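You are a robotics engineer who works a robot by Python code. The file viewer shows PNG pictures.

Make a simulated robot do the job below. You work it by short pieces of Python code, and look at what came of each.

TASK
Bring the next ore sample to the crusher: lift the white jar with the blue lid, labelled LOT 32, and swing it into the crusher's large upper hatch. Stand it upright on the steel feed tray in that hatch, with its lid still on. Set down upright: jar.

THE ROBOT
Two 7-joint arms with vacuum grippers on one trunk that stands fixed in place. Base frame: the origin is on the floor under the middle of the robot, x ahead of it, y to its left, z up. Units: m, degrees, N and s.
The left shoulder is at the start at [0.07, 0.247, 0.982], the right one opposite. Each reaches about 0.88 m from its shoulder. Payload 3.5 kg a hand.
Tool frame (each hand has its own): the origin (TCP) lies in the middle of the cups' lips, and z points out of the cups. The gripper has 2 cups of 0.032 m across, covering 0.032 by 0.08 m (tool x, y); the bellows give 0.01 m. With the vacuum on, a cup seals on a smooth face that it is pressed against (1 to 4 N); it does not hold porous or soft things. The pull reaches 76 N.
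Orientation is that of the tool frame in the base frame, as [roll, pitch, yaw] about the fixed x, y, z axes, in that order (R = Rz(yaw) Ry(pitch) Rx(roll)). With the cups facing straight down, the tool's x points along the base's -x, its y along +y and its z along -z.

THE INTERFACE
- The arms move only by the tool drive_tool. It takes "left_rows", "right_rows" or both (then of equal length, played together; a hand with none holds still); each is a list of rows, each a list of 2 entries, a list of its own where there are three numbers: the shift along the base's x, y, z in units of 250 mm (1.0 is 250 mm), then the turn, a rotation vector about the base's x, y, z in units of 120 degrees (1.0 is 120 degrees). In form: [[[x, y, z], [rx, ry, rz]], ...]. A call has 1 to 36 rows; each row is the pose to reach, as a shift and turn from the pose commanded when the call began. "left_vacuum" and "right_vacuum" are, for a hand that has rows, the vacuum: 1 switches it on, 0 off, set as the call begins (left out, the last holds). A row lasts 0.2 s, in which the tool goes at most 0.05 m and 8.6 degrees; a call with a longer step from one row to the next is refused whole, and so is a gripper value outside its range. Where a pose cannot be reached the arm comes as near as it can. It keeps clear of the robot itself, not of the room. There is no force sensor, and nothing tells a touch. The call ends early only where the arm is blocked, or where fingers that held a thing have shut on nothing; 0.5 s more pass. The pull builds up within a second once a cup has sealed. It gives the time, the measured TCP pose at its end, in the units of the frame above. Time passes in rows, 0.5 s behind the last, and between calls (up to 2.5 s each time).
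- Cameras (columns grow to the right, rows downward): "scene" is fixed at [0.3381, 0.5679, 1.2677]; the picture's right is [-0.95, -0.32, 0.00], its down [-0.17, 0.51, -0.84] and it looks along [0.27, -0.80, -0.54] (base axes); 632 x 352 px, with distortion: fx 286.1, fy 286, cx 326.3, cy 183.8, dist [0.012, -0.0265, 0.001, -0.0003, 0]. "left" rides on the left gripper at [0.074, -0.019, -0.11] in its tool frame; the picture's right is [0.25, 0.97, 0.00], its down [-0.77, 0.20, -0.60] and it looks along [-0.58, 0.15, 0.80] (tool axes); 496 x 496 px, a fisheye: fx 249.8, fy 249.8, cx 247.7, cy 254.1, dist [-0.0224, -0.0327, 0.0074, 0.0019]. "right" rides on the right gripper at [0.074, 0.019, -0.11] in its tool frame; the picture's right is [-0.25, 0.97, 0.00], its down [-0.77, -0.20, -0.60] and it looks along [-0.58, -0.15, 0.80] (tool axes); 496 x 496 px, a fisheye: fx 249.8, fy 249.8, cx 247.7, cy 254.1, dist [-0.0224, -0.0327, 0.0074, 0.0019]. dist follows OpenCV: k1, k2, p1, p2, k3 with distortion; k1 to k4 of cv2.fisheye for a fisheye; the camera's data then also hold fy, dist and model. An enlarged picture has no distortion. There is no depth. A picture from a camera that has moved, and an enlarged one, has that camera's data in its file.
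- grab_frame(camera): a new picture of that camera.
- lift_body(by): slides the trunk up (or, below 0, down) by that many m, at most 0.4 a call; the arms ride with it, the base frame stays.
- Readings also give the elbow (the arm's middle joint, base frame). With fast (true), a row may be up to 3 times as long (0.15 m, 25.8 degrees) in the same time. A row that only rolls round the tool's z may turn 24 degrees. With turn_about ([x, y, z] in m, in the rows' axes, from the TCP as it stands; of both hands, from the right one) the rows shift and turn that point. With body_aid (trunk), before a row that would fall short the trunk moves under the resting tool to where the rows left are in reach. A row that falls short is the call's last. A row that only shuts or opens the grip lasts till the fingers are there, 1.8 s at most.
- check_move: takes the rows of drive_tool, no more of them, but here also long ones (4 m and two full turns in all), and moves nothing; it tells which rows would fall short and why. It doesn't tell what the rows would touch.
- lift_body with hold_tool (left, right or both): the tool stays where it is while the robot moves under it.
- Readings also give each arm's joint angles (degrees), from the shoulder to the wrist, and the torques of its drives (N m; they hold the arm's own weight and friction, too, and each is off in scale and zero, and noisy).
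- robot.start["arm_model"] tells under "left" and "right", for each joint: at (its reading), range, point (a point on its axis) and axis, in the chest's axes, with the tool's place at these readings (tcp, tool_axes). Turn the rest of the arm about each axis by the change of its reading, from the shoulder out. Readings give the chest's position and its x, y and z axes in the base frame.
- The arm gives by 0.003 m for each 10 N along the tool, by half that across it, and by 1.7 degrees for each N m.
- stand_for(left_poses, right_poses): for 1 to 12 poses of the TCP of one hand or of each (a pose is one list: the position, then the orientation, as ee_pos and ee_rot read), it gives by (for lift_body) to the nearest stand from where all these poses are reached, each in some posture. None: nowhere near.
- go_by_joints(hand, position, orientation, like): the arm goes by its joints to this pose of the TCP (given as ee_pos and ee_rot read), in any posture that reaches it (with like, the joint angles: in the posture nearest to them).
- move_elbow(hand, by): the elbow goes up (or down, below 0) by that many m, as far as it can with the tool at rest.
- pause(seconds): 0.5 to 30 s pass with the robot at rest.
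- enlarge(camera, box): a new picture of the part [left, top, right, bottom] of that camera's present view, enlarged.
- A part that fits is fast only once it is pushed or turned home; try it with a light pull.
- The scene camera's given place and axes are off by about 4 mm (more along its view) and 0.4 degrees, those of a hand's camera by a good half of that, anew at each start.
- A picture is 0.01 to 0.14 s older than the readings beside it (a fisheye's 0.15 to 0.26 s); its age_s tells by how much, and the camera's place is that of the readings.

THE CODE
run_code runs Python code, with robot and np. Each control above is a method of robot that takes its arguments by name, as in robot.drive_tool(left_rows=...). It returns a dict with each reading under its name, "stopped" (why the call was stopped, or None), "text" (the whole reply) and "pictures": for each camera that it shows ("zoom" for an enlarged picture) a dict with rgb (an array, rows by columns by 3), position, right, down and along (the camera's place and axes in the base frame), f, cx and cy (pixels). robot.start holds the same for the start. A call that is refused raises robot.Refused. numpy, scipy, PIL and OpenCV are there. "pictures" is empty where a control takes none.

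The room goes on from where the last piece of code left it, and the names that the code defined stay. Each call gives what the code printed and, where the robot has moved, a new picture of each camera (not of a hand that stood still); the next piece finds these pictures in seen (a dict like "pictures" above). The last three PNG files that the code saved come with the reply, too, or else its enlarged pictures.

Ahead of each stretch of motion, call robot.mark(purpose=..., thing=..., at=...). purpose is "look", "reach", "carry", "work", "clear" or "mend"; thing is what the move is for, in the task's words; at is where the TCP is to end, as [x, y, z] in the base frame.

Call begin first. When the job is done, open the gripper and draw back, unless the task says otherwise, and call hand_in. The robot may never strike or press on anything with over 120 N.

Request:
begin()

```text
The code runs in /workdir/runs/start0.
clock: 0.0
left_ee_pos: [0.5651, 0.0331, 1.1786]
left_ee_rot: [179.9, 0.0, -179.9]
left_joint angles: [149.8, -15.0, 17.9, 44.7, 15.5, -102.5, 7.8]
left_joint torques: [16.51, 7.19, -0.37, -9.51, -0.07, 0.24, -0.08]
left_elbow: [0.2666, 0.1495, 1.2677]
right_ee_pos: [0.4805, -0.415, 1.1455]
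right_ee_rot: [179.9, 0.0, 180.0]
right_joint angles: [168.1, 4.9, -20.3, 80.9, 5.9, -86.2, -26.7]
right_joint torques: [15.15, -6.79, 0.45, -6.98, 0.18, -0.16, 0.07]
right_elbow: [0.1741, -0.2885, 1.3212]
trunk travel left (down, up): [-0.477, 0.363]
chest position: [-0.0004, -0.0003, 0.9858]
chest axes: [[1.0, 0.0002, 0.0003], [-0.0002, 1.0, 0.0008], [-0.0003, -0.0008, 1.0]]
at 0 s; pictures: scene, right, left
```

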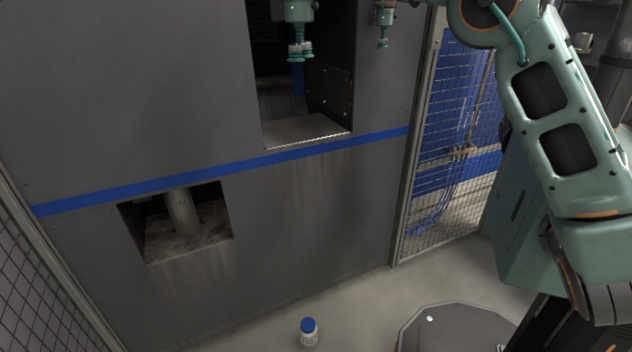

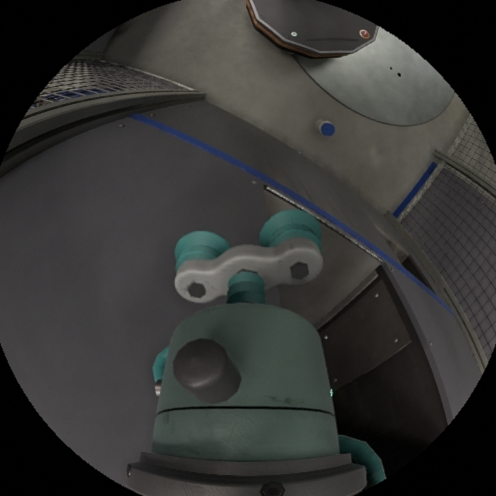

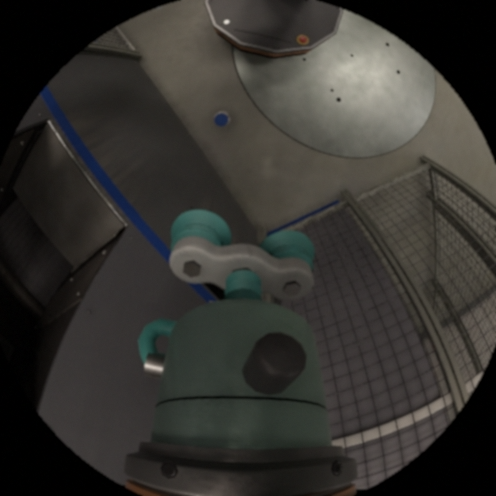

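```python
from PIL import Image
import cv2, json
st=robot.start
print(st.keys())
print(st['arm_model'])
for k,p in st['pictures'].items():
    print(k,{a:(b if a!='rgb' else b.shape) for a,b in p.items()})
z1=robot.enlarge(camera='scene',box=[280,305,340,352])
print(z1['text'])
z2=robot.enlarge(camera='scene',box=[230,0,390,170])
z3=robot.enlarge(camera='left',box=[190,85,255,150])
```

```text
dict_keys(['stopped', 'text', 'clock', 'left_ee_pos', 'left_ee_rot', 'left_joint angles', 'left_joint torques', 'left_elbow', 'right_ee_pos', 'right_ee_rot', 'right_joint angles', 'right_joint torques', 'right_elbow', 'trunk travel left (down, up)', 'chest position', 'chest axes', 'pictures', 'arm_model'])
{'left': {'at': [149.76, -15.01, 17.91, 44.66, 15.52, -102.49, 7.82], 'range': [[-66.0, 170.0], [-23.0, 147.0], [-147.0, 147.0], [2.0, 144.0], [-84.0, 84.0], [-115.0, 115.0], [-172.0, 172.0]], 'point': [[0.0703, 0.175, -0.005], [0.0703, 0.2475, -0.0051], [0.1224, 0.2198, 0.0844], [0.2684, 0.146, 0.276], [0.4911, 0.0463, 0.3597], [0.5663, 0.036, 0.3765], [0.5662, 0.036, 0.3215]], 'axis': [[0.0, -1.0, 0.0008], [-0.8638, 0.0004, 0.5039], [-0.4867, 0.2583, -0.8345], [0.3899, 0.9191, 0.0571], [-0.2139, 0.0301, 0.9764], [-0.1359, -0.9907, 0.0007], [0.0004, 0.0007, 1.0]], 'slides': [False, False, False, False, False, False, False], 'tcp': [0.5662, 0.0359, 0.1865], 'tool_axes': [[-1.0, -0.0002, 0.0004], [-0.0002, 1.0, -0.0007], [-0.0004, -0.0007, -1.0]]}, 'right': {'at': [168.13, 4.87, -20.26, 80.93, 5.93, -86.24, -26.73], 'range': [[-66.0, 170.0], [-23.0, 147.0], [-147.0, 147.0], [2.0, 144.0], [-84.0, 84.0], [-115.0, 115.0], [-172.0, 172.0]], 'point': [[0.0703, -0.1734, -0.0047], [0.0703, -0.2459, -0.0047], [0.0922, -0.2549, 0.0998], [0.1719, -0.2867, 0.3368], [0.4126, -0.3783, 0.3511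], [0.4818, -0.4131, 0.346], [0.4818, -0.4132, 0.291]], 'axis': [[0.0, -1.0, 0.0008], [0.9786, -0.0002, -0.2059], [0.2052, -0.0842, 0.9751], [0.3553, 0.9347, 0.0059], [-0.0589, 0.0287, -0.9979], [-0.4497, -0.8932, 0.0009], [-0.0003, -0.0008, -1.0]], 'slides': [False, False, False, False, False, False, False], 'tcp': [0.4818, -0.4133, 0.156], 'tool_axes': [[-1.0, -0.0002, 0.0003], [-0.0002, 1.0, -0.0008], [-0.0003, -0.0008, -1.0]]}}
scene {'position': array([0.3381, 0.5679, 1.2677]), 'right': array([-0.9487, -0.3163,  0.    ]), 'down': array([-0.1703,  0.5107, -0.8427]), 'along': array([ 0.2665, -0.7994, -0.5384]), 'f': 286.1, 'cx': 326.3, 'cy': 183.8, 'fy': 286.0, 'dist': array([ 0.012 , -0.0265,  0.001 , -0.0003,  0.    ]), 'model': 'radial', 'age_s': 0.114, 'rgb': (352, 632, 3)}
right {'position': array([ 0.4079, -0.3948,  1.2566]), 'right': array([2.536e-01, 9.673e-01, 9.000e-04]), 'down': array([ 0.7704, -0.2025,  0.6046]), 'along': array([ 0.585 , -0.1526, -0.7966]), 'f': 249.8, 'cx': 247.7, 'cy': 254.1, 'fy': 249.8, 'dist': array([-0.0224, -0.0327,  0.0074,  0.0019]), 'model': 'fisheye', 'age_s': 0.2, 'rgb': (496, 496, 3)}
left {'position': array([0.4914, 0.0143, 1.2858]), 'right': array([-2.534e-01,  9.674e-01, -3.000e-04]), 'down': array([0.7695, 0.2017, 0.606 ]), 'along': array([ 0.5863,  0.1534, -0.7954]), 'f': 249.8, 'cx': 247.7, 'cy': 254.1, 'fy': 249.8, 'dist': array([-0.0224, -0.0327,  0.0074,  0.0019]), 'model': 'fisheye', 'age_s': 0.204, 'rgb': (496, 496, 3)}
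7.49 times; it has an f, cx and cy of its own
at 0 s; pictures: 002_zoom.png, 003_zoom.png, 004_zoom.png
```

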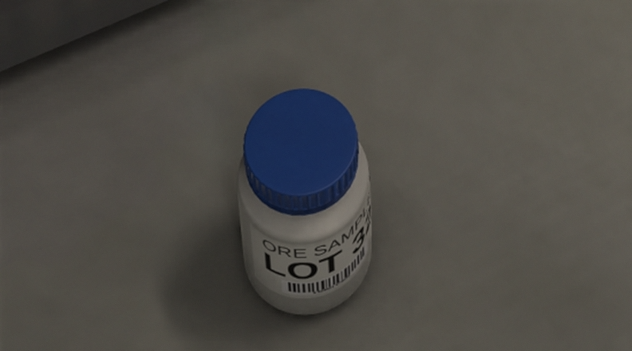

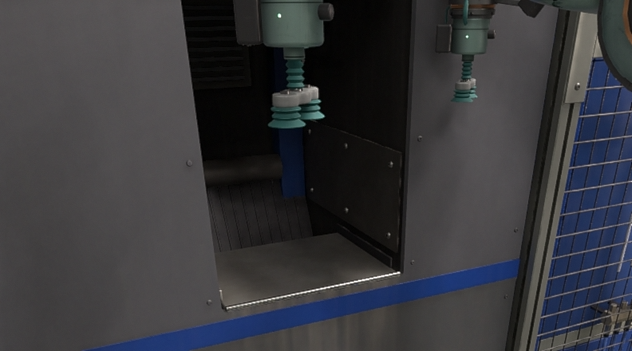

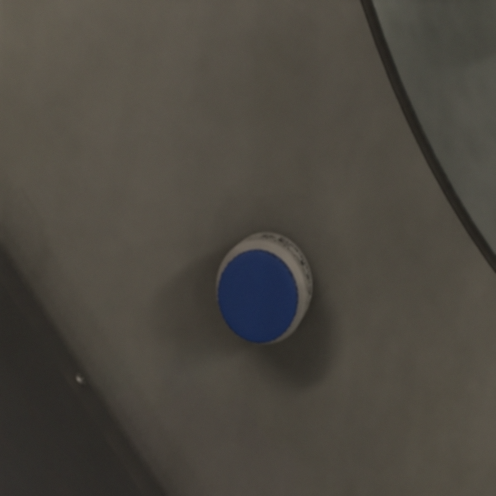

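```python
def ray(p,u,v):
    K=np.array([[p['f'],0,p['cx']],[0,p.get('fy',p['f']),p['cy']],[0,0,1.]])
    pt=np.array([[[u,v]]],float)
    m=p.get('model')
    if m=='fisheye': x,y=cv2.fisheye.undistortPoints(pt,K,np.array(p['dist']))[0,0]
    elif m=='radial': x,y=cv2.undistortPoints(pt,K,np.array(p['dist']))[0,0]
    else: x,y=(u-p['cx'])/p['f'],(v-p['cy'])/p.get('fy',p['f'])
    d=x*np.array(p['right'])+y*np.array(p['down'])+np.array(p['along'])
    return np.array(p['position']),d/np.linalg.norm(d)
def proj(p,X):
    X=np.atleast_2d(X)-p['position']
    c=np.stack([X@p['right'],X@p['down'],X@p['along']],1)
    K=np.array([[p['f'],0,p['cx']],[0,p.get('fy',p['f']),p['cy']],[0,0,1.]])
    m=p.get('model')
    if m=='fisheye':
        r=np.hypot(c[:,0],c[:,1]);th=np.arctan2(r,c[:,2]);k=p['dist']
        td=th*(1+k[0]*th**2+k[1]*th**4+k[2]*th**6+k[3]*th**8)
        return np.stack([K[0,0]*td*c[:,0]/r+K[0,2],K[1,1]*td*c[:,1]/r+K[1,2]],1)
    return cv2.projectPoints(c[:,None,:],np.zeros(3),np.zeros(3),K,np.array(p['dist']) if m=='radial' else None)[0][:,0]
def tri(*rs):
    A=np.zeros((3,3));b=np.zeros(3)
    for o,d in rs:
        M=np.eye(3)-np.outer(d,d);A+=M;b+=M@o
    X=np.linalg.solve(A,b)
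    return X,[round(float(np.linalg.norm(np.cross(X-o,d))),4) for o,d in rs]
def onz(r,z):
    o,d=r;return o+d*(z-o[2])/d[2]
np.set_printoptions(precision=4,suppress=True)
Z1,Z2,Z3=[z['pictures']['zoom'] for z in (z1,z2,z3)]
print({a:b for a,b in Z1.items() if a!='rgb'});print({a:b for a,b in Z3.items() if a!='rgb'})
Z4=robot.enlarge(camera='right',box=[295,95,360,160])['pictures']['zoom']
Z5=robot.enlarge(camera='left',box=[0,100,200,330])['pictures']['zoom']
Z6=robot.enlarge(camera='right',box=[240,160,450,370])['pictures']['zoom']
```

```text
{'position': array([0.3381, 0.5679, 1.2677]), 'right': array([-0.9487, -0.3163,  0.    ]), 'down': array([-0.1703,  0.5107, -0.8427]), 'along': array([ 0.2665, -0.7994, -0.5384]), 'f': 2143.6, 'cx': 437.8, 'cy': -906.1, 'age_s': 0.114}
{'position': array([0.4914, 0.0143, 1.2858]), 'right': array([-0.2534,  0.9674, -0.0003]), 'down': array([0.7695, 0.2017, 0.606 ]), 'along': array([ 0.5863,  0.1534, -0.7954]), 'f': 1235.2, 'cx': 404.3, 'cy': 1045.8, 'age_s': 0.204}
at 0 s; pictures: 005_zoom.png, 006_zoom.png, 007_zoom.png
```

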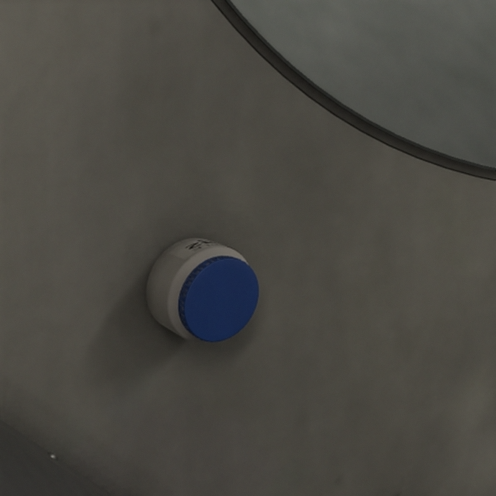

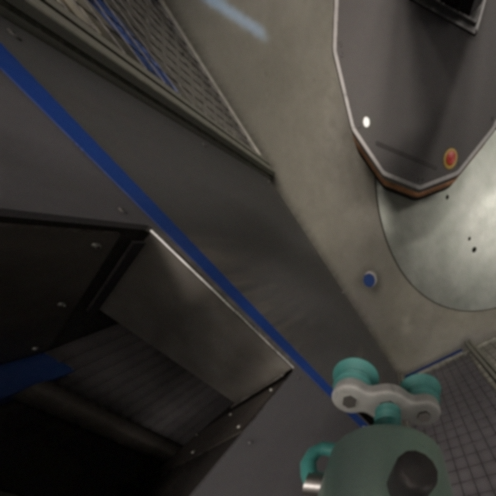

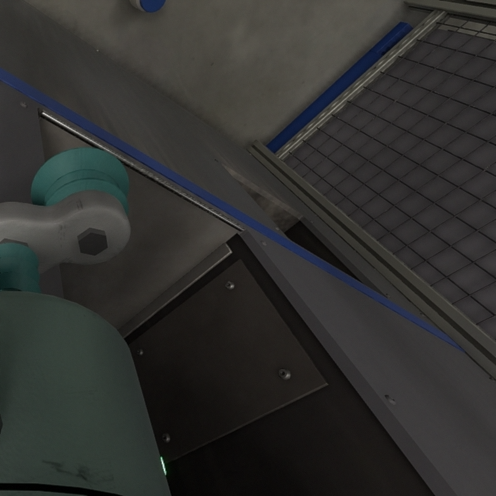

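```python
S=st['pictures']
lid,e=tri(ray(Z1,301.5,141.5),ray(Z3,257.5,297),ray(Z4,222,300));print('lid',lid,e)
for Z,pts in ((Z1,[(245,145),(358,140),(303,88),(299,195)]),(Z3,[(217,295),(298,297),(255,251),(260,343)]),(Z4,[(185,305),(259,294),(226,258),(215,342)])):
    P=[onz(ray(Z,*p),lid[2]) for p in pts]; print(np.linalg.norm(P[0]-P[1]),np.linalg.norm(P[2]-P[3]),np.mean(P,0))
print('bottom front',onz(ray(Z1,303,315),0))
A,e=tri(ray(Z2,400,273),ray(Z5,150,231),ray(Z6,42,111));print('front corner (robot side)',A,e)
B,e=tri(ray(Z2,225,309),ray(Z5,294,367),ray(Z6,243,233));print('front corner far',B,e)
C,e=tri(ray(Z2,335,233),ray(Z5,101,309));print('back corner',C,e)
print('back far',onz(ray(Z5,231,402),A[2]))
Z7=robot.enlarge(camera='scene',box=[250,90,360,155])['pictures']['zoom']
Z8=robot.enlarge(camera='left',box=[5,115,135,295])['pictures']['zoom']
Z9=robot.enlarge(camera='scene',box=[235,0,375,80])['pictures']['zoom']
def bright(Z,n,g=0.55,s=2):
    im=Image.fromarray((255*(Z['rgb']/255.)**g).astype(np.uint8));im.resize((int(im.width*s),int(im.height*s)),Image.LANCZOS).save(n)
bright(Z7,'a.png');bright(Z8,'b.png');bright(Z9,'c.png')
```

```text
lid [ 0.6386 -0.0707  0.1212] [0.0065, 0.0031, 0.0035]
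0.06348784602366897 0.06341641454220212 [ 0.6321 -0.0712  0.1212]
0.06557116056607833 0.06418318799647141 [ 0.6415 -0.0697  0.1212]
0.06350081141013111 0.06450691573296972 [ 0.6422 -0.0712  0.1212]
bottom front [ 0.6233 -0.0403  0.    ]
front corner (robot side) [ 0.5687 -0.4036  0.8596] [0.0023, 0.002, 0.0004]
front corner far [ 0.7976 -0.1755  0.8602] [0.0039, 0.0034, 0.0072]
back corner [ 0.7515 -0.5784  0.857 ] [0.0011, 0.0011]
back far [ 0.973  -0.3692  0.8596]
at 0 s; pictures: a.png, b.png, c.png
```

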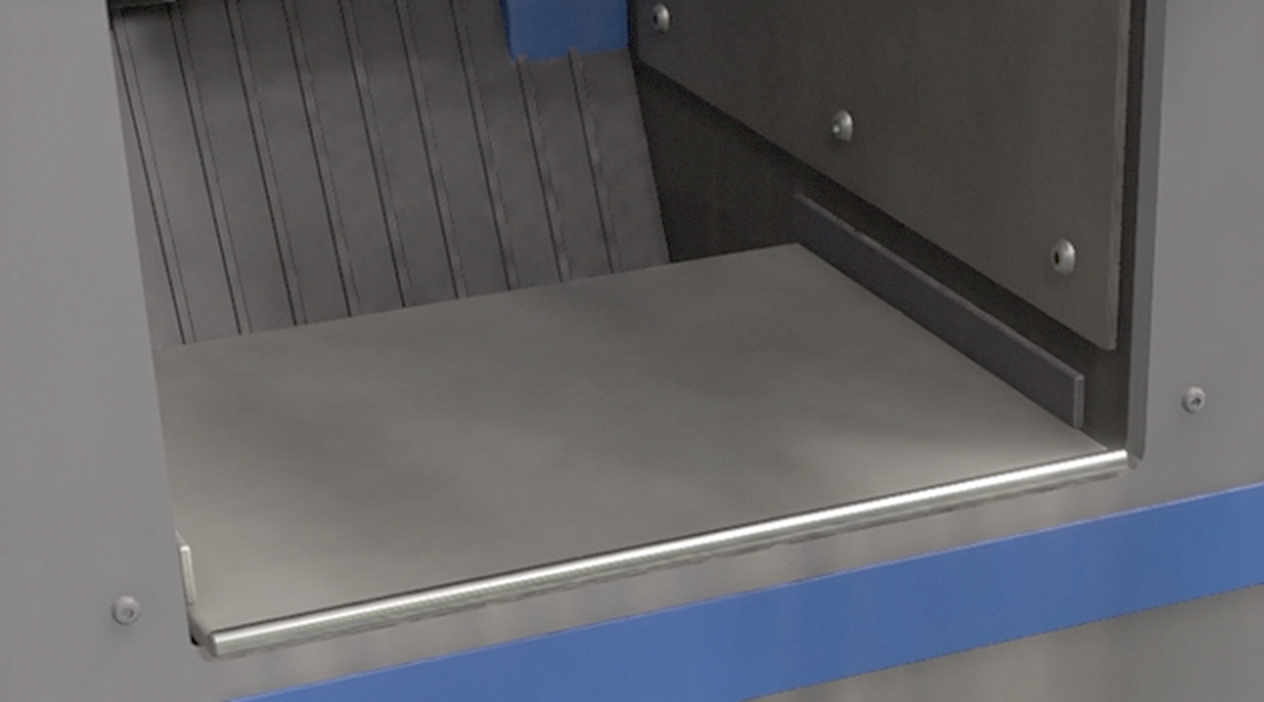

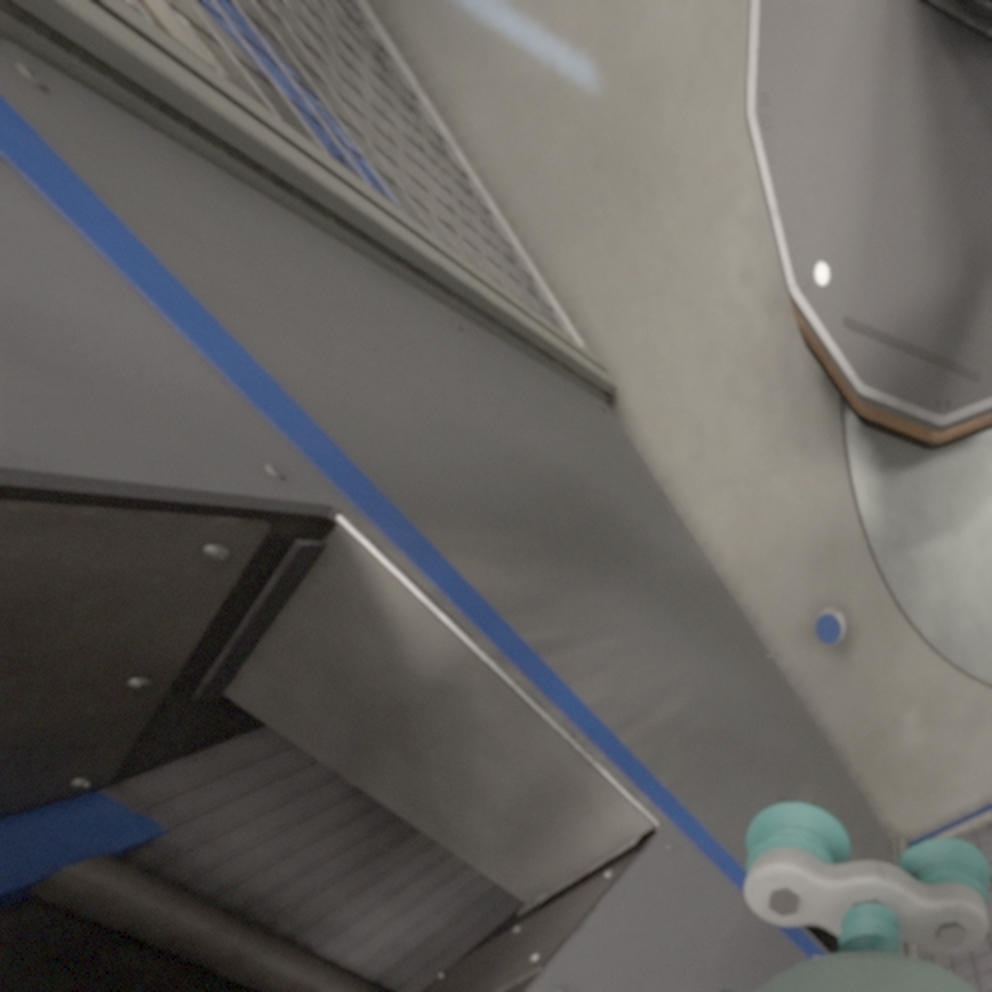

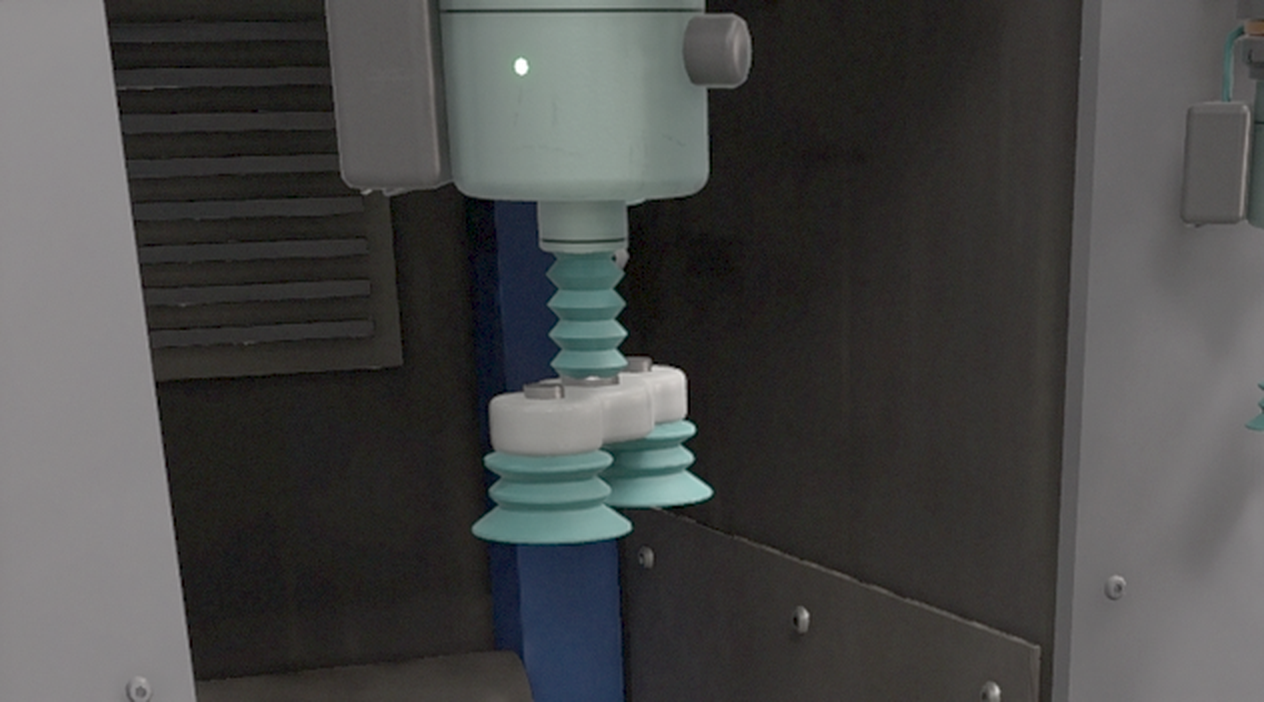

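```python
b1,e=tri(ray(Z7,597,200),ray(Z8,136,235),ray(Z6,23,104));print(b1,e)
b2,e=tri(ray(Z7,63,305),ray(Z8,334,423.5),ray(Z6,264,243));print(b2,e)
A,e=tri(ray(Z7,563,228),ray(Z8,169,258),ray(Z6,42,113));print('A',A,e)
B,e=tri(ray(Z7,107,319),ray(Z8,328,412),ray(Z6,243,231));print('B',B,e)
C,e=tri(ray(Z7,399,121),ray(Z8,112,346));print('C',C,e)
t=(b2-b1);t[2]=0;t/=np.linalg.norm(t);n=np.array([t[1],-t[0],0]);print(t,n,n@b1,n@A,n@B,n@C)
def onwall(r,off=0):
    o,d=r;return o+d*((n@b1+off-n@o)/(n@d))
for c,p in (('left',(38,410)),('left',(127,228)),('right',(452,440)),('right',(388,265)),('scene',(245,0)),('scene',(357,0)),('scene',(432,10)),('scene',(392,265))):
    X=onwall(ray(S[c],*p));print(c,p,X,t@X)
print(t@A,t@B)
bright(S['left'],'a.png',0.5);bright(S['right'],'b.png',0.5);bright(S['scene'],'c.png',0.7)
for pose in ([0.64,-0.047,0.115,180,0,180],[0.64,-0.095,0.115,180,0,180],[0.72,-0.36,0.975,180,0,180],[0.74,-0.36,0.975,180,0,180],[0.70,-0.36,1.01,180,0,180]):
    print(pose,robot.stand_for(right_poses=[pose])['text'])
```

```text
[ 0.549  -0.4203  0.8753] [0.0011, 0.0005, 0.0012]
[ 0.8112 -0.1567  0.8782] [0.0034, 0.0012, 0.0029]
A [ 0.5689 -0.4035  0.8592] [0.0022, 0.0008, 0.0022]
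B [ 0.7955 -0.1769  0.8622] [0.0037, 0.0011, 0.0047]
C [ 0.7472 -0.5761  0.8599] [0.0006, 0.0006]
[0.7052 0.709  0.    ] [ 0.709  -0.7052  0.    ] 0.6855834428921437 0.6879394406684732 0.6887374203291468 0.9359868796593345
left (38, 410) [ 0.7964 -0.1716  1.2758] 0.44000832815393154
left (127, 228) [ 0.7968 -0.1711  0.8682] 0.4406529543190497
right (452, 440) [ 0.7746 -0.1935  1.2899] 0.4091081239568914
right (388, 265) [ 0.8003 -0.1676  0.8737] 0.4456008293109795
scene (245, 0) [ 0.7975 -0.1704  1.2709] 0.44159989056223387
scene (357, 0) [ 0.5669 -0.4022  1.2711] 0.11464267934924001
scene (432, 10) [ 0.3563 -0.614   1.2439] -0.18401125911250105
scene (392, 265) [ 0.3392 -0.6311 -0.0136] -0.20818454344583884
0.115159899716736 0.4355600672923086
[0.64, -0.047, 0.115, 180, 0, 180] by: None
[0.64, -0.095, 0.115, 180, 0, 180] by: -0.4
[0.72, -0.36, 0.975, 180, 0, 180] by: None
[0.74, -0.36, 0.975, 180, 0, 180] by: None
[0.7, -0.36, 1.01, 180, 0, 180] by: 0.2
at 0 s; pictures: scene, a.png, b.png, c.png
```

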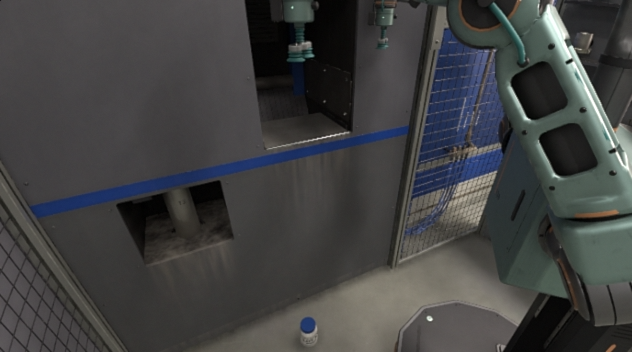

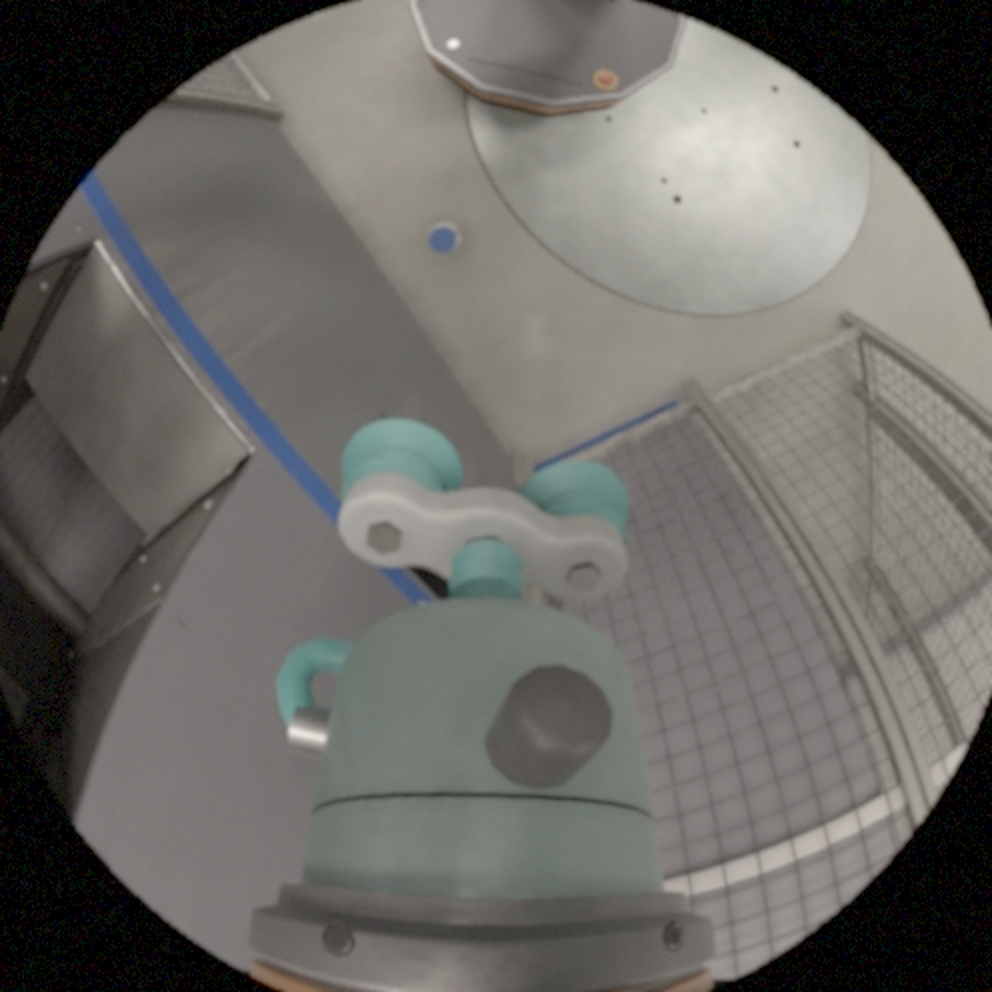

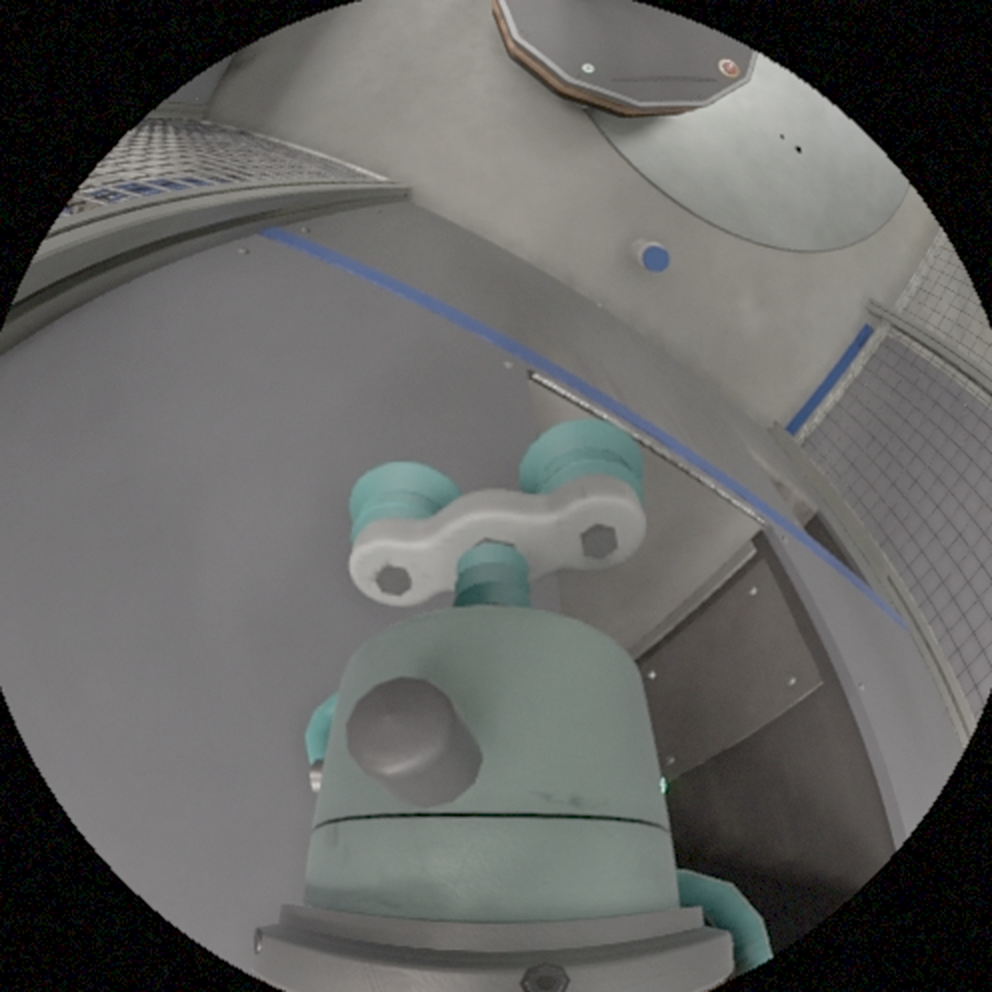

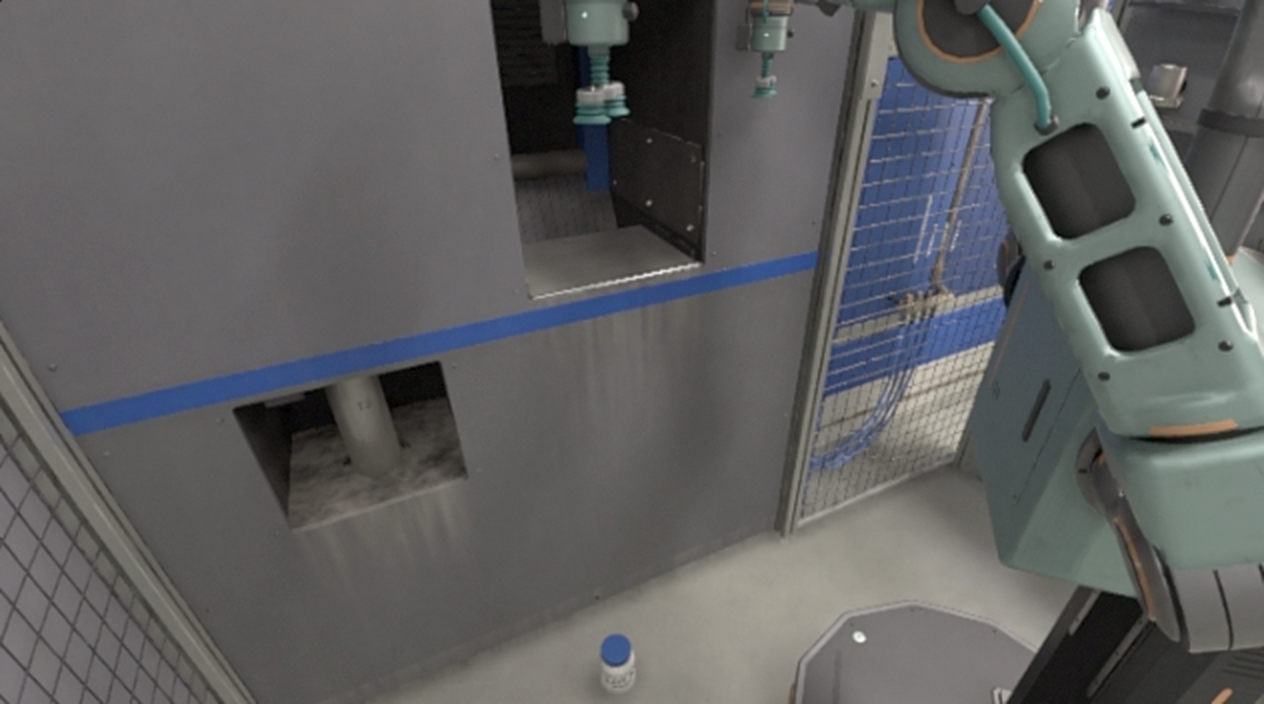

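```python
from scipy.spatial.transform import Rotation as Rot
from scipy.optimize import least_squares
AM=st['arm_model']
def fk(q,side='right',chest=np.array([0,0,0.9858])):
    m=AM[side];R=np.eye(3);T=np.zeros(3);pts=[]
    for i in range(7):
        p=np.array(m['point'][i]);a=np.array(m['axis'][i]);a=a/np.linalg.norm(a)
        pts.append(R@p+T+chest)
        Ri=Rot.from_rotvec(a*np.radians(q[i]-m['at'][i])).as_matrix()
        T=T+R@(p-Ri@p);R=R@Ri
    return R@np.array(m['tcp'])+T+chest,R@np.array(m['tool_axes']).T,np.array(pts)
rng_=np.array(AM['right']['range'])
def ik(P,Rm,q0,chest,w=0.0003):
    def f(q):
        p,R,_=fk(q,'right',chest)
        return np.r_[(p-P)*10,Rot.from_matrix(R@Rm.T).as_rotvec(),w*np.radians(q-q0)*10]
    r=least_squares(f,np.clip(q0,rng_[:,0]+.1,rng_[:,1]-.1),bounds=(rng_[:,0],rng_[:,1]))
    return r.x,np.linalg.norm(r.fun[:3])/10,np.degrees(np.linalg.norm(r.fun[3:6]))
q0=np.array(AM['right']['at'])
for e in (2,10,20,30,40,60):
    q=q0.copy();q[3]=e;q[4]=0;_,_,P=fk(q);print(e,np.linalg.norm(P[5]-P[1]))
def Rd(y): return Rot.from_euler('xyz',[180,0,180+y],degrees=True).as_matrix()
for dz in (-0.35,-0.4,-0.45,-0.47):
  for P in ([0.64,-0.095,0.115],[0.623,-0.088,0.115],[0.617,-0.078,0.115]):
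    q,a,b=ik(np.array(P),Rd(-45),np.array([110,5,-20,60,6,-86,0.]),np.array([0,0,0.9858+dz]));print(dz,P,q.round(0),round(a,4),round(b,2))
for dz in (0,0.1,0.2):
  for P in ([0.70,-0.36,1.01],[0.72,-0.36,1.01],[0.68,-0.38,1.01]):
    q,a,b=ik(np.array(P),Rd(-45),q0,np.array([0,0,0.9858+dz]));print(dz,P,q.round(0),round(a,4),round(b,2))
for dep in (0.06,0.08,0.10,0.12):
  for tt in (0.22,0.25,0.275):
    J=n*(0.688+dep)+t*tt
    out=[]
    for y in (-45,-90):
        P=J-Rd(y)[:,1]*0.024
        out.append(robot.stand_for(right_poses=[[P[0],P[1],0.975,180,0,180+y],[P[0],P[1],1.01,180,0,180+y]])['text'])
    print(dep,tt,J,out)
```

```text
2 0.6919398133343915
10 0.6937456900456159
20 0.6912561042378546
30 0.6835117758117495
40 0.6705718557560172
60 0.6295396583826188
-0.35 [0.64, -0.095, 0.115] [ 78. -12.  10.  36.  16. -41.  45.] 0.0 0.0
-0.35 [0.623, -0.088, 0.115] [ 81. -13.  11.  44.  16. -36.  46.] 0.0 0.0
-0.35 [0.617, -0.078, 0.115] [ 82. -13.  11.  46.  16. -35.  47.] 0.0 0.0
-0.4 [0.64, -0.095, 0.115] [ 89. -11.  12.  50.  16. -38.  46.] 0.0 0.0
-0.4 [0.623, -0.088, 0.115] [ 91. -12.  13.  56.  16. -34.  48.] 0.0 0.0
-0.4 [0.617, -0.078, 0.115] [ 91. -12.  14.  57.  16. -33.  49.] 0.0 0.0
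-0.45 [0.64, -0.095, 0.115] [ 97. -11.  14.  58.  16. -37.  47.] 0.0 0.0
-0.45 [0.623, -0.088, 0.115] [ 99. -11.  15.  64.  15. -34.  49.] 0.0 0.0
-0.45 [0.617, -0.078, 0.115] [ 99. -12.  15.  65.  16. -34.  50.] 0.0 0.0
-0.47 [0.64, -0.095, 0.115] [100. -10.  14.  61.  16. -38.  48.] 0.0 0.0
-0.47 [0.623, -0.088, 0.115] [102. -11.  15.  66.  15. -35.  50.] 0.0 0.0
-0.47 [0.617, -0.078, 0.115] [102. -11.  16.  67.  16. -34.  51.] 0.0 0.0
0 [0.7, -0.36, 1.01] [125.   6.  -5.  33.  20. -92.  17.] 0.0 0.0
0 [0.72, -0.36, 1.01] [ 114.    9.   -4.   10.    0. -103.   35.] 0.0003 0.3
0 [0.68, -0.38, 1.01] [130.   8.  -5.  42.  23. -87.  13.] 0.0 0.0
0.1 [0.7, -0.36, 1.01] [124.   9.   1.  48.  23. -74.  16.] 0.0 0.0
0.1 [0.72, -0.36, 1.01] [119.   8.  -0.  37.  21. -80.  17.] 0.0 0.0
0.1 [0.68, -0.38, 1.01] [128.  11.   1.  56.  22. -71.  15.] 0.0 0.0
0.2 [0.7, -0.36, 1.01] [118.  11.   4.  54.  20. -62.  20.] 0.0 0.0
0.2 [0.72, -0.36, 1.01] [113.  10.   4.  44.  20. -68.  19.] 0.0 0.0
0.2 [0.68, -0.38, 1.01] [122.  13.   3.  61.  19. -59.  19.] 0.0 0.0
0.06 0.22 [ 0.6855 -0.3715  0.    ] ['by: 0.2', 'by: 0.2']
0.06 0.25 [ 0.7066 -0.3503  0.    ] ['by: 0.2', 'by: 0.2']
0.06 0.275 [ 0.7242 -0.3326  0.    ] ['by: 0.2', 'by: 0.2']
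0.08 0.22 [ 0.6996 -0.3857  0.    ] ['by: 0.2', 'by: 0.2']
0.08 0.25 [ 0.7208 -0.3644  0.    ] ['by: 0.2', 'by: 0.2']
0.08 0.275 [ 0.7384 -0.3467  0.    ] ['by: None', 'by: 0.2']
0.1 0.22 [ 0.7138 -0.3998  0.    ] ['by: 0.2', 'by: 0.2']
0.1 0.25 [ 0.735  -0.3785  0.    ] ['by: None', 'by: 0.2']
0.1 0.275 [ 0.7526 -0.3608  0.    ] ['by: None', 'by: None']
0.12 0.22 [ 0.728  -0.4139  0.    ] ['by: None', 'by: 0.2']
0.12 0.25 [ 0.7492 -0.3926  0.    ] ['by: None', 'by: None']
0.12 0.275 [ 0.7668 -0.3749  0.    ] ['by: None', 'by: None']
at 0 s; pictures: scene
```

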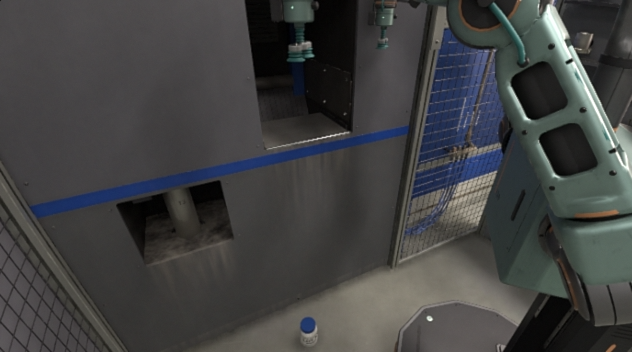

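```python
cur={'p':np.array(st['right_ee_pos']),'R':Rot.from_euler('xyz',st['right_ee_rot'],degrees=True).as_matrix()}
def upd(r):
    cur['p']=np.array(r['right_ee_pos']);cur['R']=Rot.from_euler('xyz',r['right_ee_rot'],degrees=True).as_matrix();cur['r']=r
    print(r['text'])
def bez(C,N=400):
    from math import comb
    s=np.linspace(0,1,N)[:,None];k=len(C)-1
    return sum(comb(k,i)*s**i*(1-s)**(k-i)*np.array(C[i]) for i in range(k+1))
def prof(N,a=3,b=3):
    v=np.array([min(1,(i+1)/(a+1),(N-i)/(b+1)) for i in range(N)]);return np.cumsum(v)/v.sum()
def mkrows(C,R1,N,r0=0,r1=1,a=3,b=3):
    P=bez([cur['p']]+list(C));L=np.r_[0,np.cumsum(np.linalg.norm(np.diff(P,axis=0),axis=1))]
    rv=Rot.from_matrix(R1@cur['R'].T).as_rotvec(degrees=True) if R1 is not None else np.zeros(3)
    rows=[];pts=[]
    for s in prof(N,a,b):
        p=np.array([np.interp(s*L[-1],L,P[:,i]) for i in range(3)]);u=np.clip((s-r0)/(r1-r0),0,1);u=0.5*u+0.5*(3*u*u-2*u**3)
        rows.append([((p-cur['p'])/0.25).tolist(),(rv*u/120).tolist()]);pts.append(p)
    return rows,np.array(pts)
J=np.array([0.640,-0.0705,0.121]);Rg=Rd(-75)
G=J-0.024*Rg[:,1]
rows,pts=mkrows([[0.475,-0.29,1.11],[0.59,-0.13,0.85],[G[0],G[1],0.61]],Rg,20,0.1,0.95)
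print(np.c_[pts,0.6856-pts@n,[r[1][2]*120 for r in rows]])
c=robot.check_move(right_rows=rows);print(c)
print(robot.stand_for(right_poses=[[G[0],G[1],0.11,180,0,105]])['text'])
print(onz(ray(Z8,300,185),0),onz(ray(Z8,180,0),0))
```

```text
[[  0.4803  -0.4057   1.1425   0.059   -0.    ]
 [  0.4811  -0.3877   1.1345   0.0711  -0.    ]
 [  0.4844  -0.3627   1.1193   0.0864  -0.    ]
 [  0.4912  -0.3324   1.0952   0.1029  -2.4082]
 [  0.4996  -0.305    1.0683   0.1163  -6.272 ]
 [  0.5089  -0.2798   1.0396   0.1275 -10.9448]
 [  0.5188  -0.2564   1.0096   0.137  -16.2777]
 [  0.5289  -0.2345   0.9785   0.1452 -22.1213]
 [  0.539   -0.2141   0.9465   0.1525 -28.3267]
 [  0.5491  -0.1948   0.9138   0.1589 -34.7445]
 [  0.5591  -0.1767   0.8803   0.1646 -41.2258]
 [  0.5687  -0.1596   0.8462   0.1698 -47.6213]
 [  0.578   -0.1437   0.8115   0.1745 -53.7819]
 [  0.5868  -0.1288   0.7761   0.1787 -59.5584]
 [  0.595   -0.1151   0.7402   0.1826 -64.8018]
 [  0.6024  -0.1025   0.7037   0.1862 -69.3628]
 [  0.609   -0.0911   0.6666   0.1896 -73.0923]
 [  0.6132  -0.0835   0.6385   0.1919 -75.    ]
 [  0.6157  -0.0789   0.6195   0.1935 -75.    ]
 [  0.6168  -0.0767   0.61     0.1942 -75.    ]]
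{'stopped': None, 'text': 'every row is in reach', 'every row is in reach': '', 'pictures': {}}
by: -0.4
[ 0.3288 -0.6101  0.    ] [ 0.0352 -0.9073  0.    ]
at 0 s; pictures: scene
```

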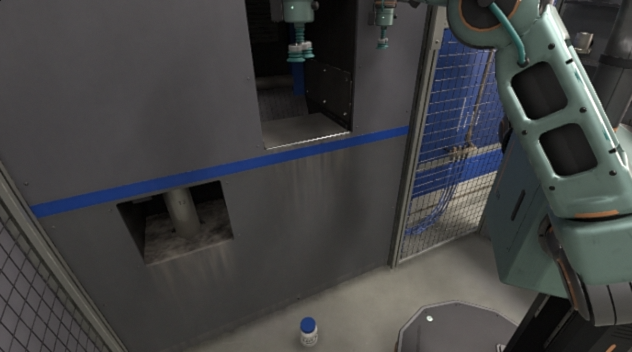

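```python
robot.mark(purpose='reach',thing='white jar with the blue lid, LOT 32',at=[float(G[0]),float(G[1]),0.118])
r=robot.drive_tool(right_rows=rows,right_vacuum=0);upd(r)
PA=r['pictures']
if r['stopped'] is None and abs(cur['p'][2]-0.61)<0.01:
    ZA=None
    pa=PA.get('right') or robot.grab_frame(camera='right')['pictures']['right']
    u,v=proj(pa,J)[0]
    ZA=robot.enlarge(camera='right',box=[int(u-45),int(v-45),int(u+45),int(v+45)])['pictures']['zoom']
    r=robot.lift_body(by=-0.4);upd(r)
```

```text
clock: 4.4
left_ee_pos: [0.5654, 0.0331, 1.1786]
left_ee_rot: [179.9, 0.0, -179.9]
left_joint angles: [149.7, -15.1, 17.8, 44.5, 15.5, -102.6, 7.9]
left_joint torques: [15.87, 7.32, -0.02, -9.7, -0.08, 0.3, -0.05]
left_elbow: [0.2668, 0.1441, 1.2607]
right_ee_pos: [0.6171, -0.077, 0.612]
right_ee_rot: [-179.6, -0.1, 105.3]
right_joint angles: [101.8, -6.1, 29.6, 66.4, 33.4, -32.4, 68.0]
right_joint torques: [28.95, 0.8, 2.87, -3.87, 0.11, -0.15, 0.03]
right_elbow: [0.4235, -0.194, 1.029]
right joints allow a turn about the tool's z of: [140.0, -280.0]
trunk travel left (down, up): [-0.477, 0.363]
chest position: [-0.0001, 0.0, 0.9858]
chest axes: [[1.0, 0.0, 0.0], [0.0, 1.0, 0.0005], [0.0, -0.0005, 1.0]]
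clock: 9.7
left_ee_pos: [0.5663, 0.0345, 0.7785]
left_ee_rot: [179.9, 0.0, -179.9]
left_joint angles: [149.7, -15.1, 17.8, 44.5, 15.5, -102.6, 7.8]
left_joint torques: [16.4, 7.77, -0.46, -9.59, -0.13, 0.17, 0.07]
left_elbow: [0.2687, 0.1437, 0.8588]
right_ee_pos: [0.6162, -0.0761, 0.2132]
right_ee_rot: [-179.7, -0.2, 105.3]
right_joint angles: [101.9, -5.8, 30.1, 66.6, 33.9, -32.0, 67.6]
right_joint torques: [28.63, 0.68, 2.83, -3.8, 0.18, -0.23, 0.07]
right_elbow: [0.4223, -0.1967, 0.6299]
trunk travel left (down, up): [-0.077, 0.763]
chest position: [0.0001, -0.0004, 0.5868]
chest axes: [[1.0, 0.0, 0.0001], [0.0, 1.0, 0.0005], [-0.0001, -0.0005, 1.0]]
at 10 s; pictures: scene, right, left, 047_zoom.png
```

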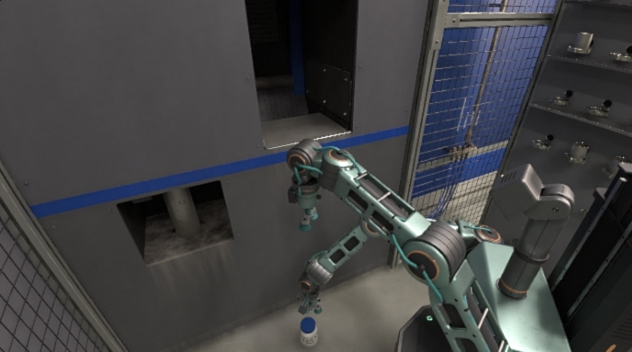

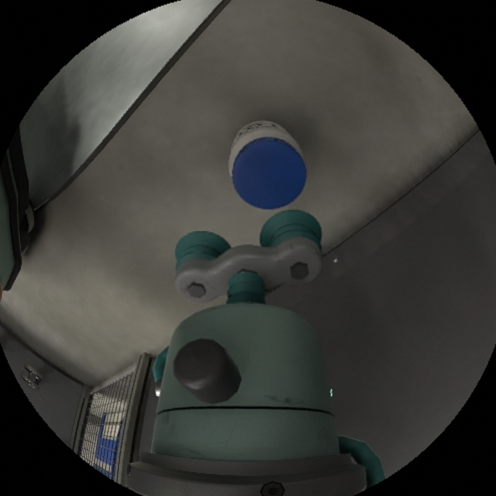

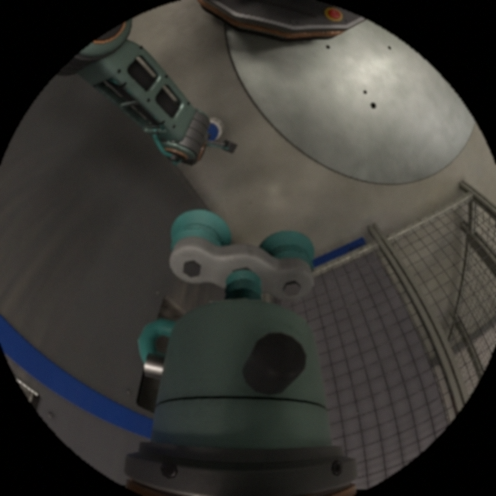

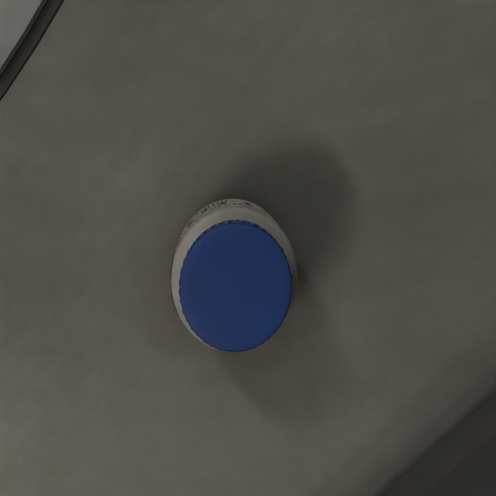

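```python
ZB=robot.enlarge(camera='right',box=[205,115,335,245])['pictures']['zoom']
ZC=robot.enlarge(camera='scene',box=[260,270,360,352])['pictures']['zoom']
from PIL import ImageDraw
def circ(c,r,R=np.eye(3),N=36):
    a=np.linspace(0,2*np.pi,N,endpoint=False);return np.array(c)+r*(np.outer(np.cos(a),R[:,0])+np.outer(np.sin(a),R[:,1]))
def over(Z,name,sets,g=0.7,s=2):
    im=Image.fromarray((255*(Z['rgb']/255.)**g).astype(np.uint8));im=im.resize((im.width*s,im.height*s),Image.LANCZOS);d=ImageDraw.Draw(im)
    for X,c in sets:
        for u,v in (proj(Z,X)+.5)*s-.5: d.ellipse([u-1.2,v-1.2,u+1.2,v+1.2],fill=c)
    im.save(name)
cup=cur['p']+0.024*cur['R'][:,1]
sets=[(circ(J,0.032),'red'),(circ(cup,0.016),'yellow'),(circ(cur['p']-0.024*cur['R'][:,1],0.016),'yellow')]
over(ZA,'a.png',sets[:1]);over(ZB,'b.png',sets);over(ZC,'c.png',sets)
print(cur['R'].T@(ZB['position']-cur['p']))
```

```text
[ 0.0753  0.0208 -0.1086]
at 10 s; pictures: a.png, b.png, c.png
```

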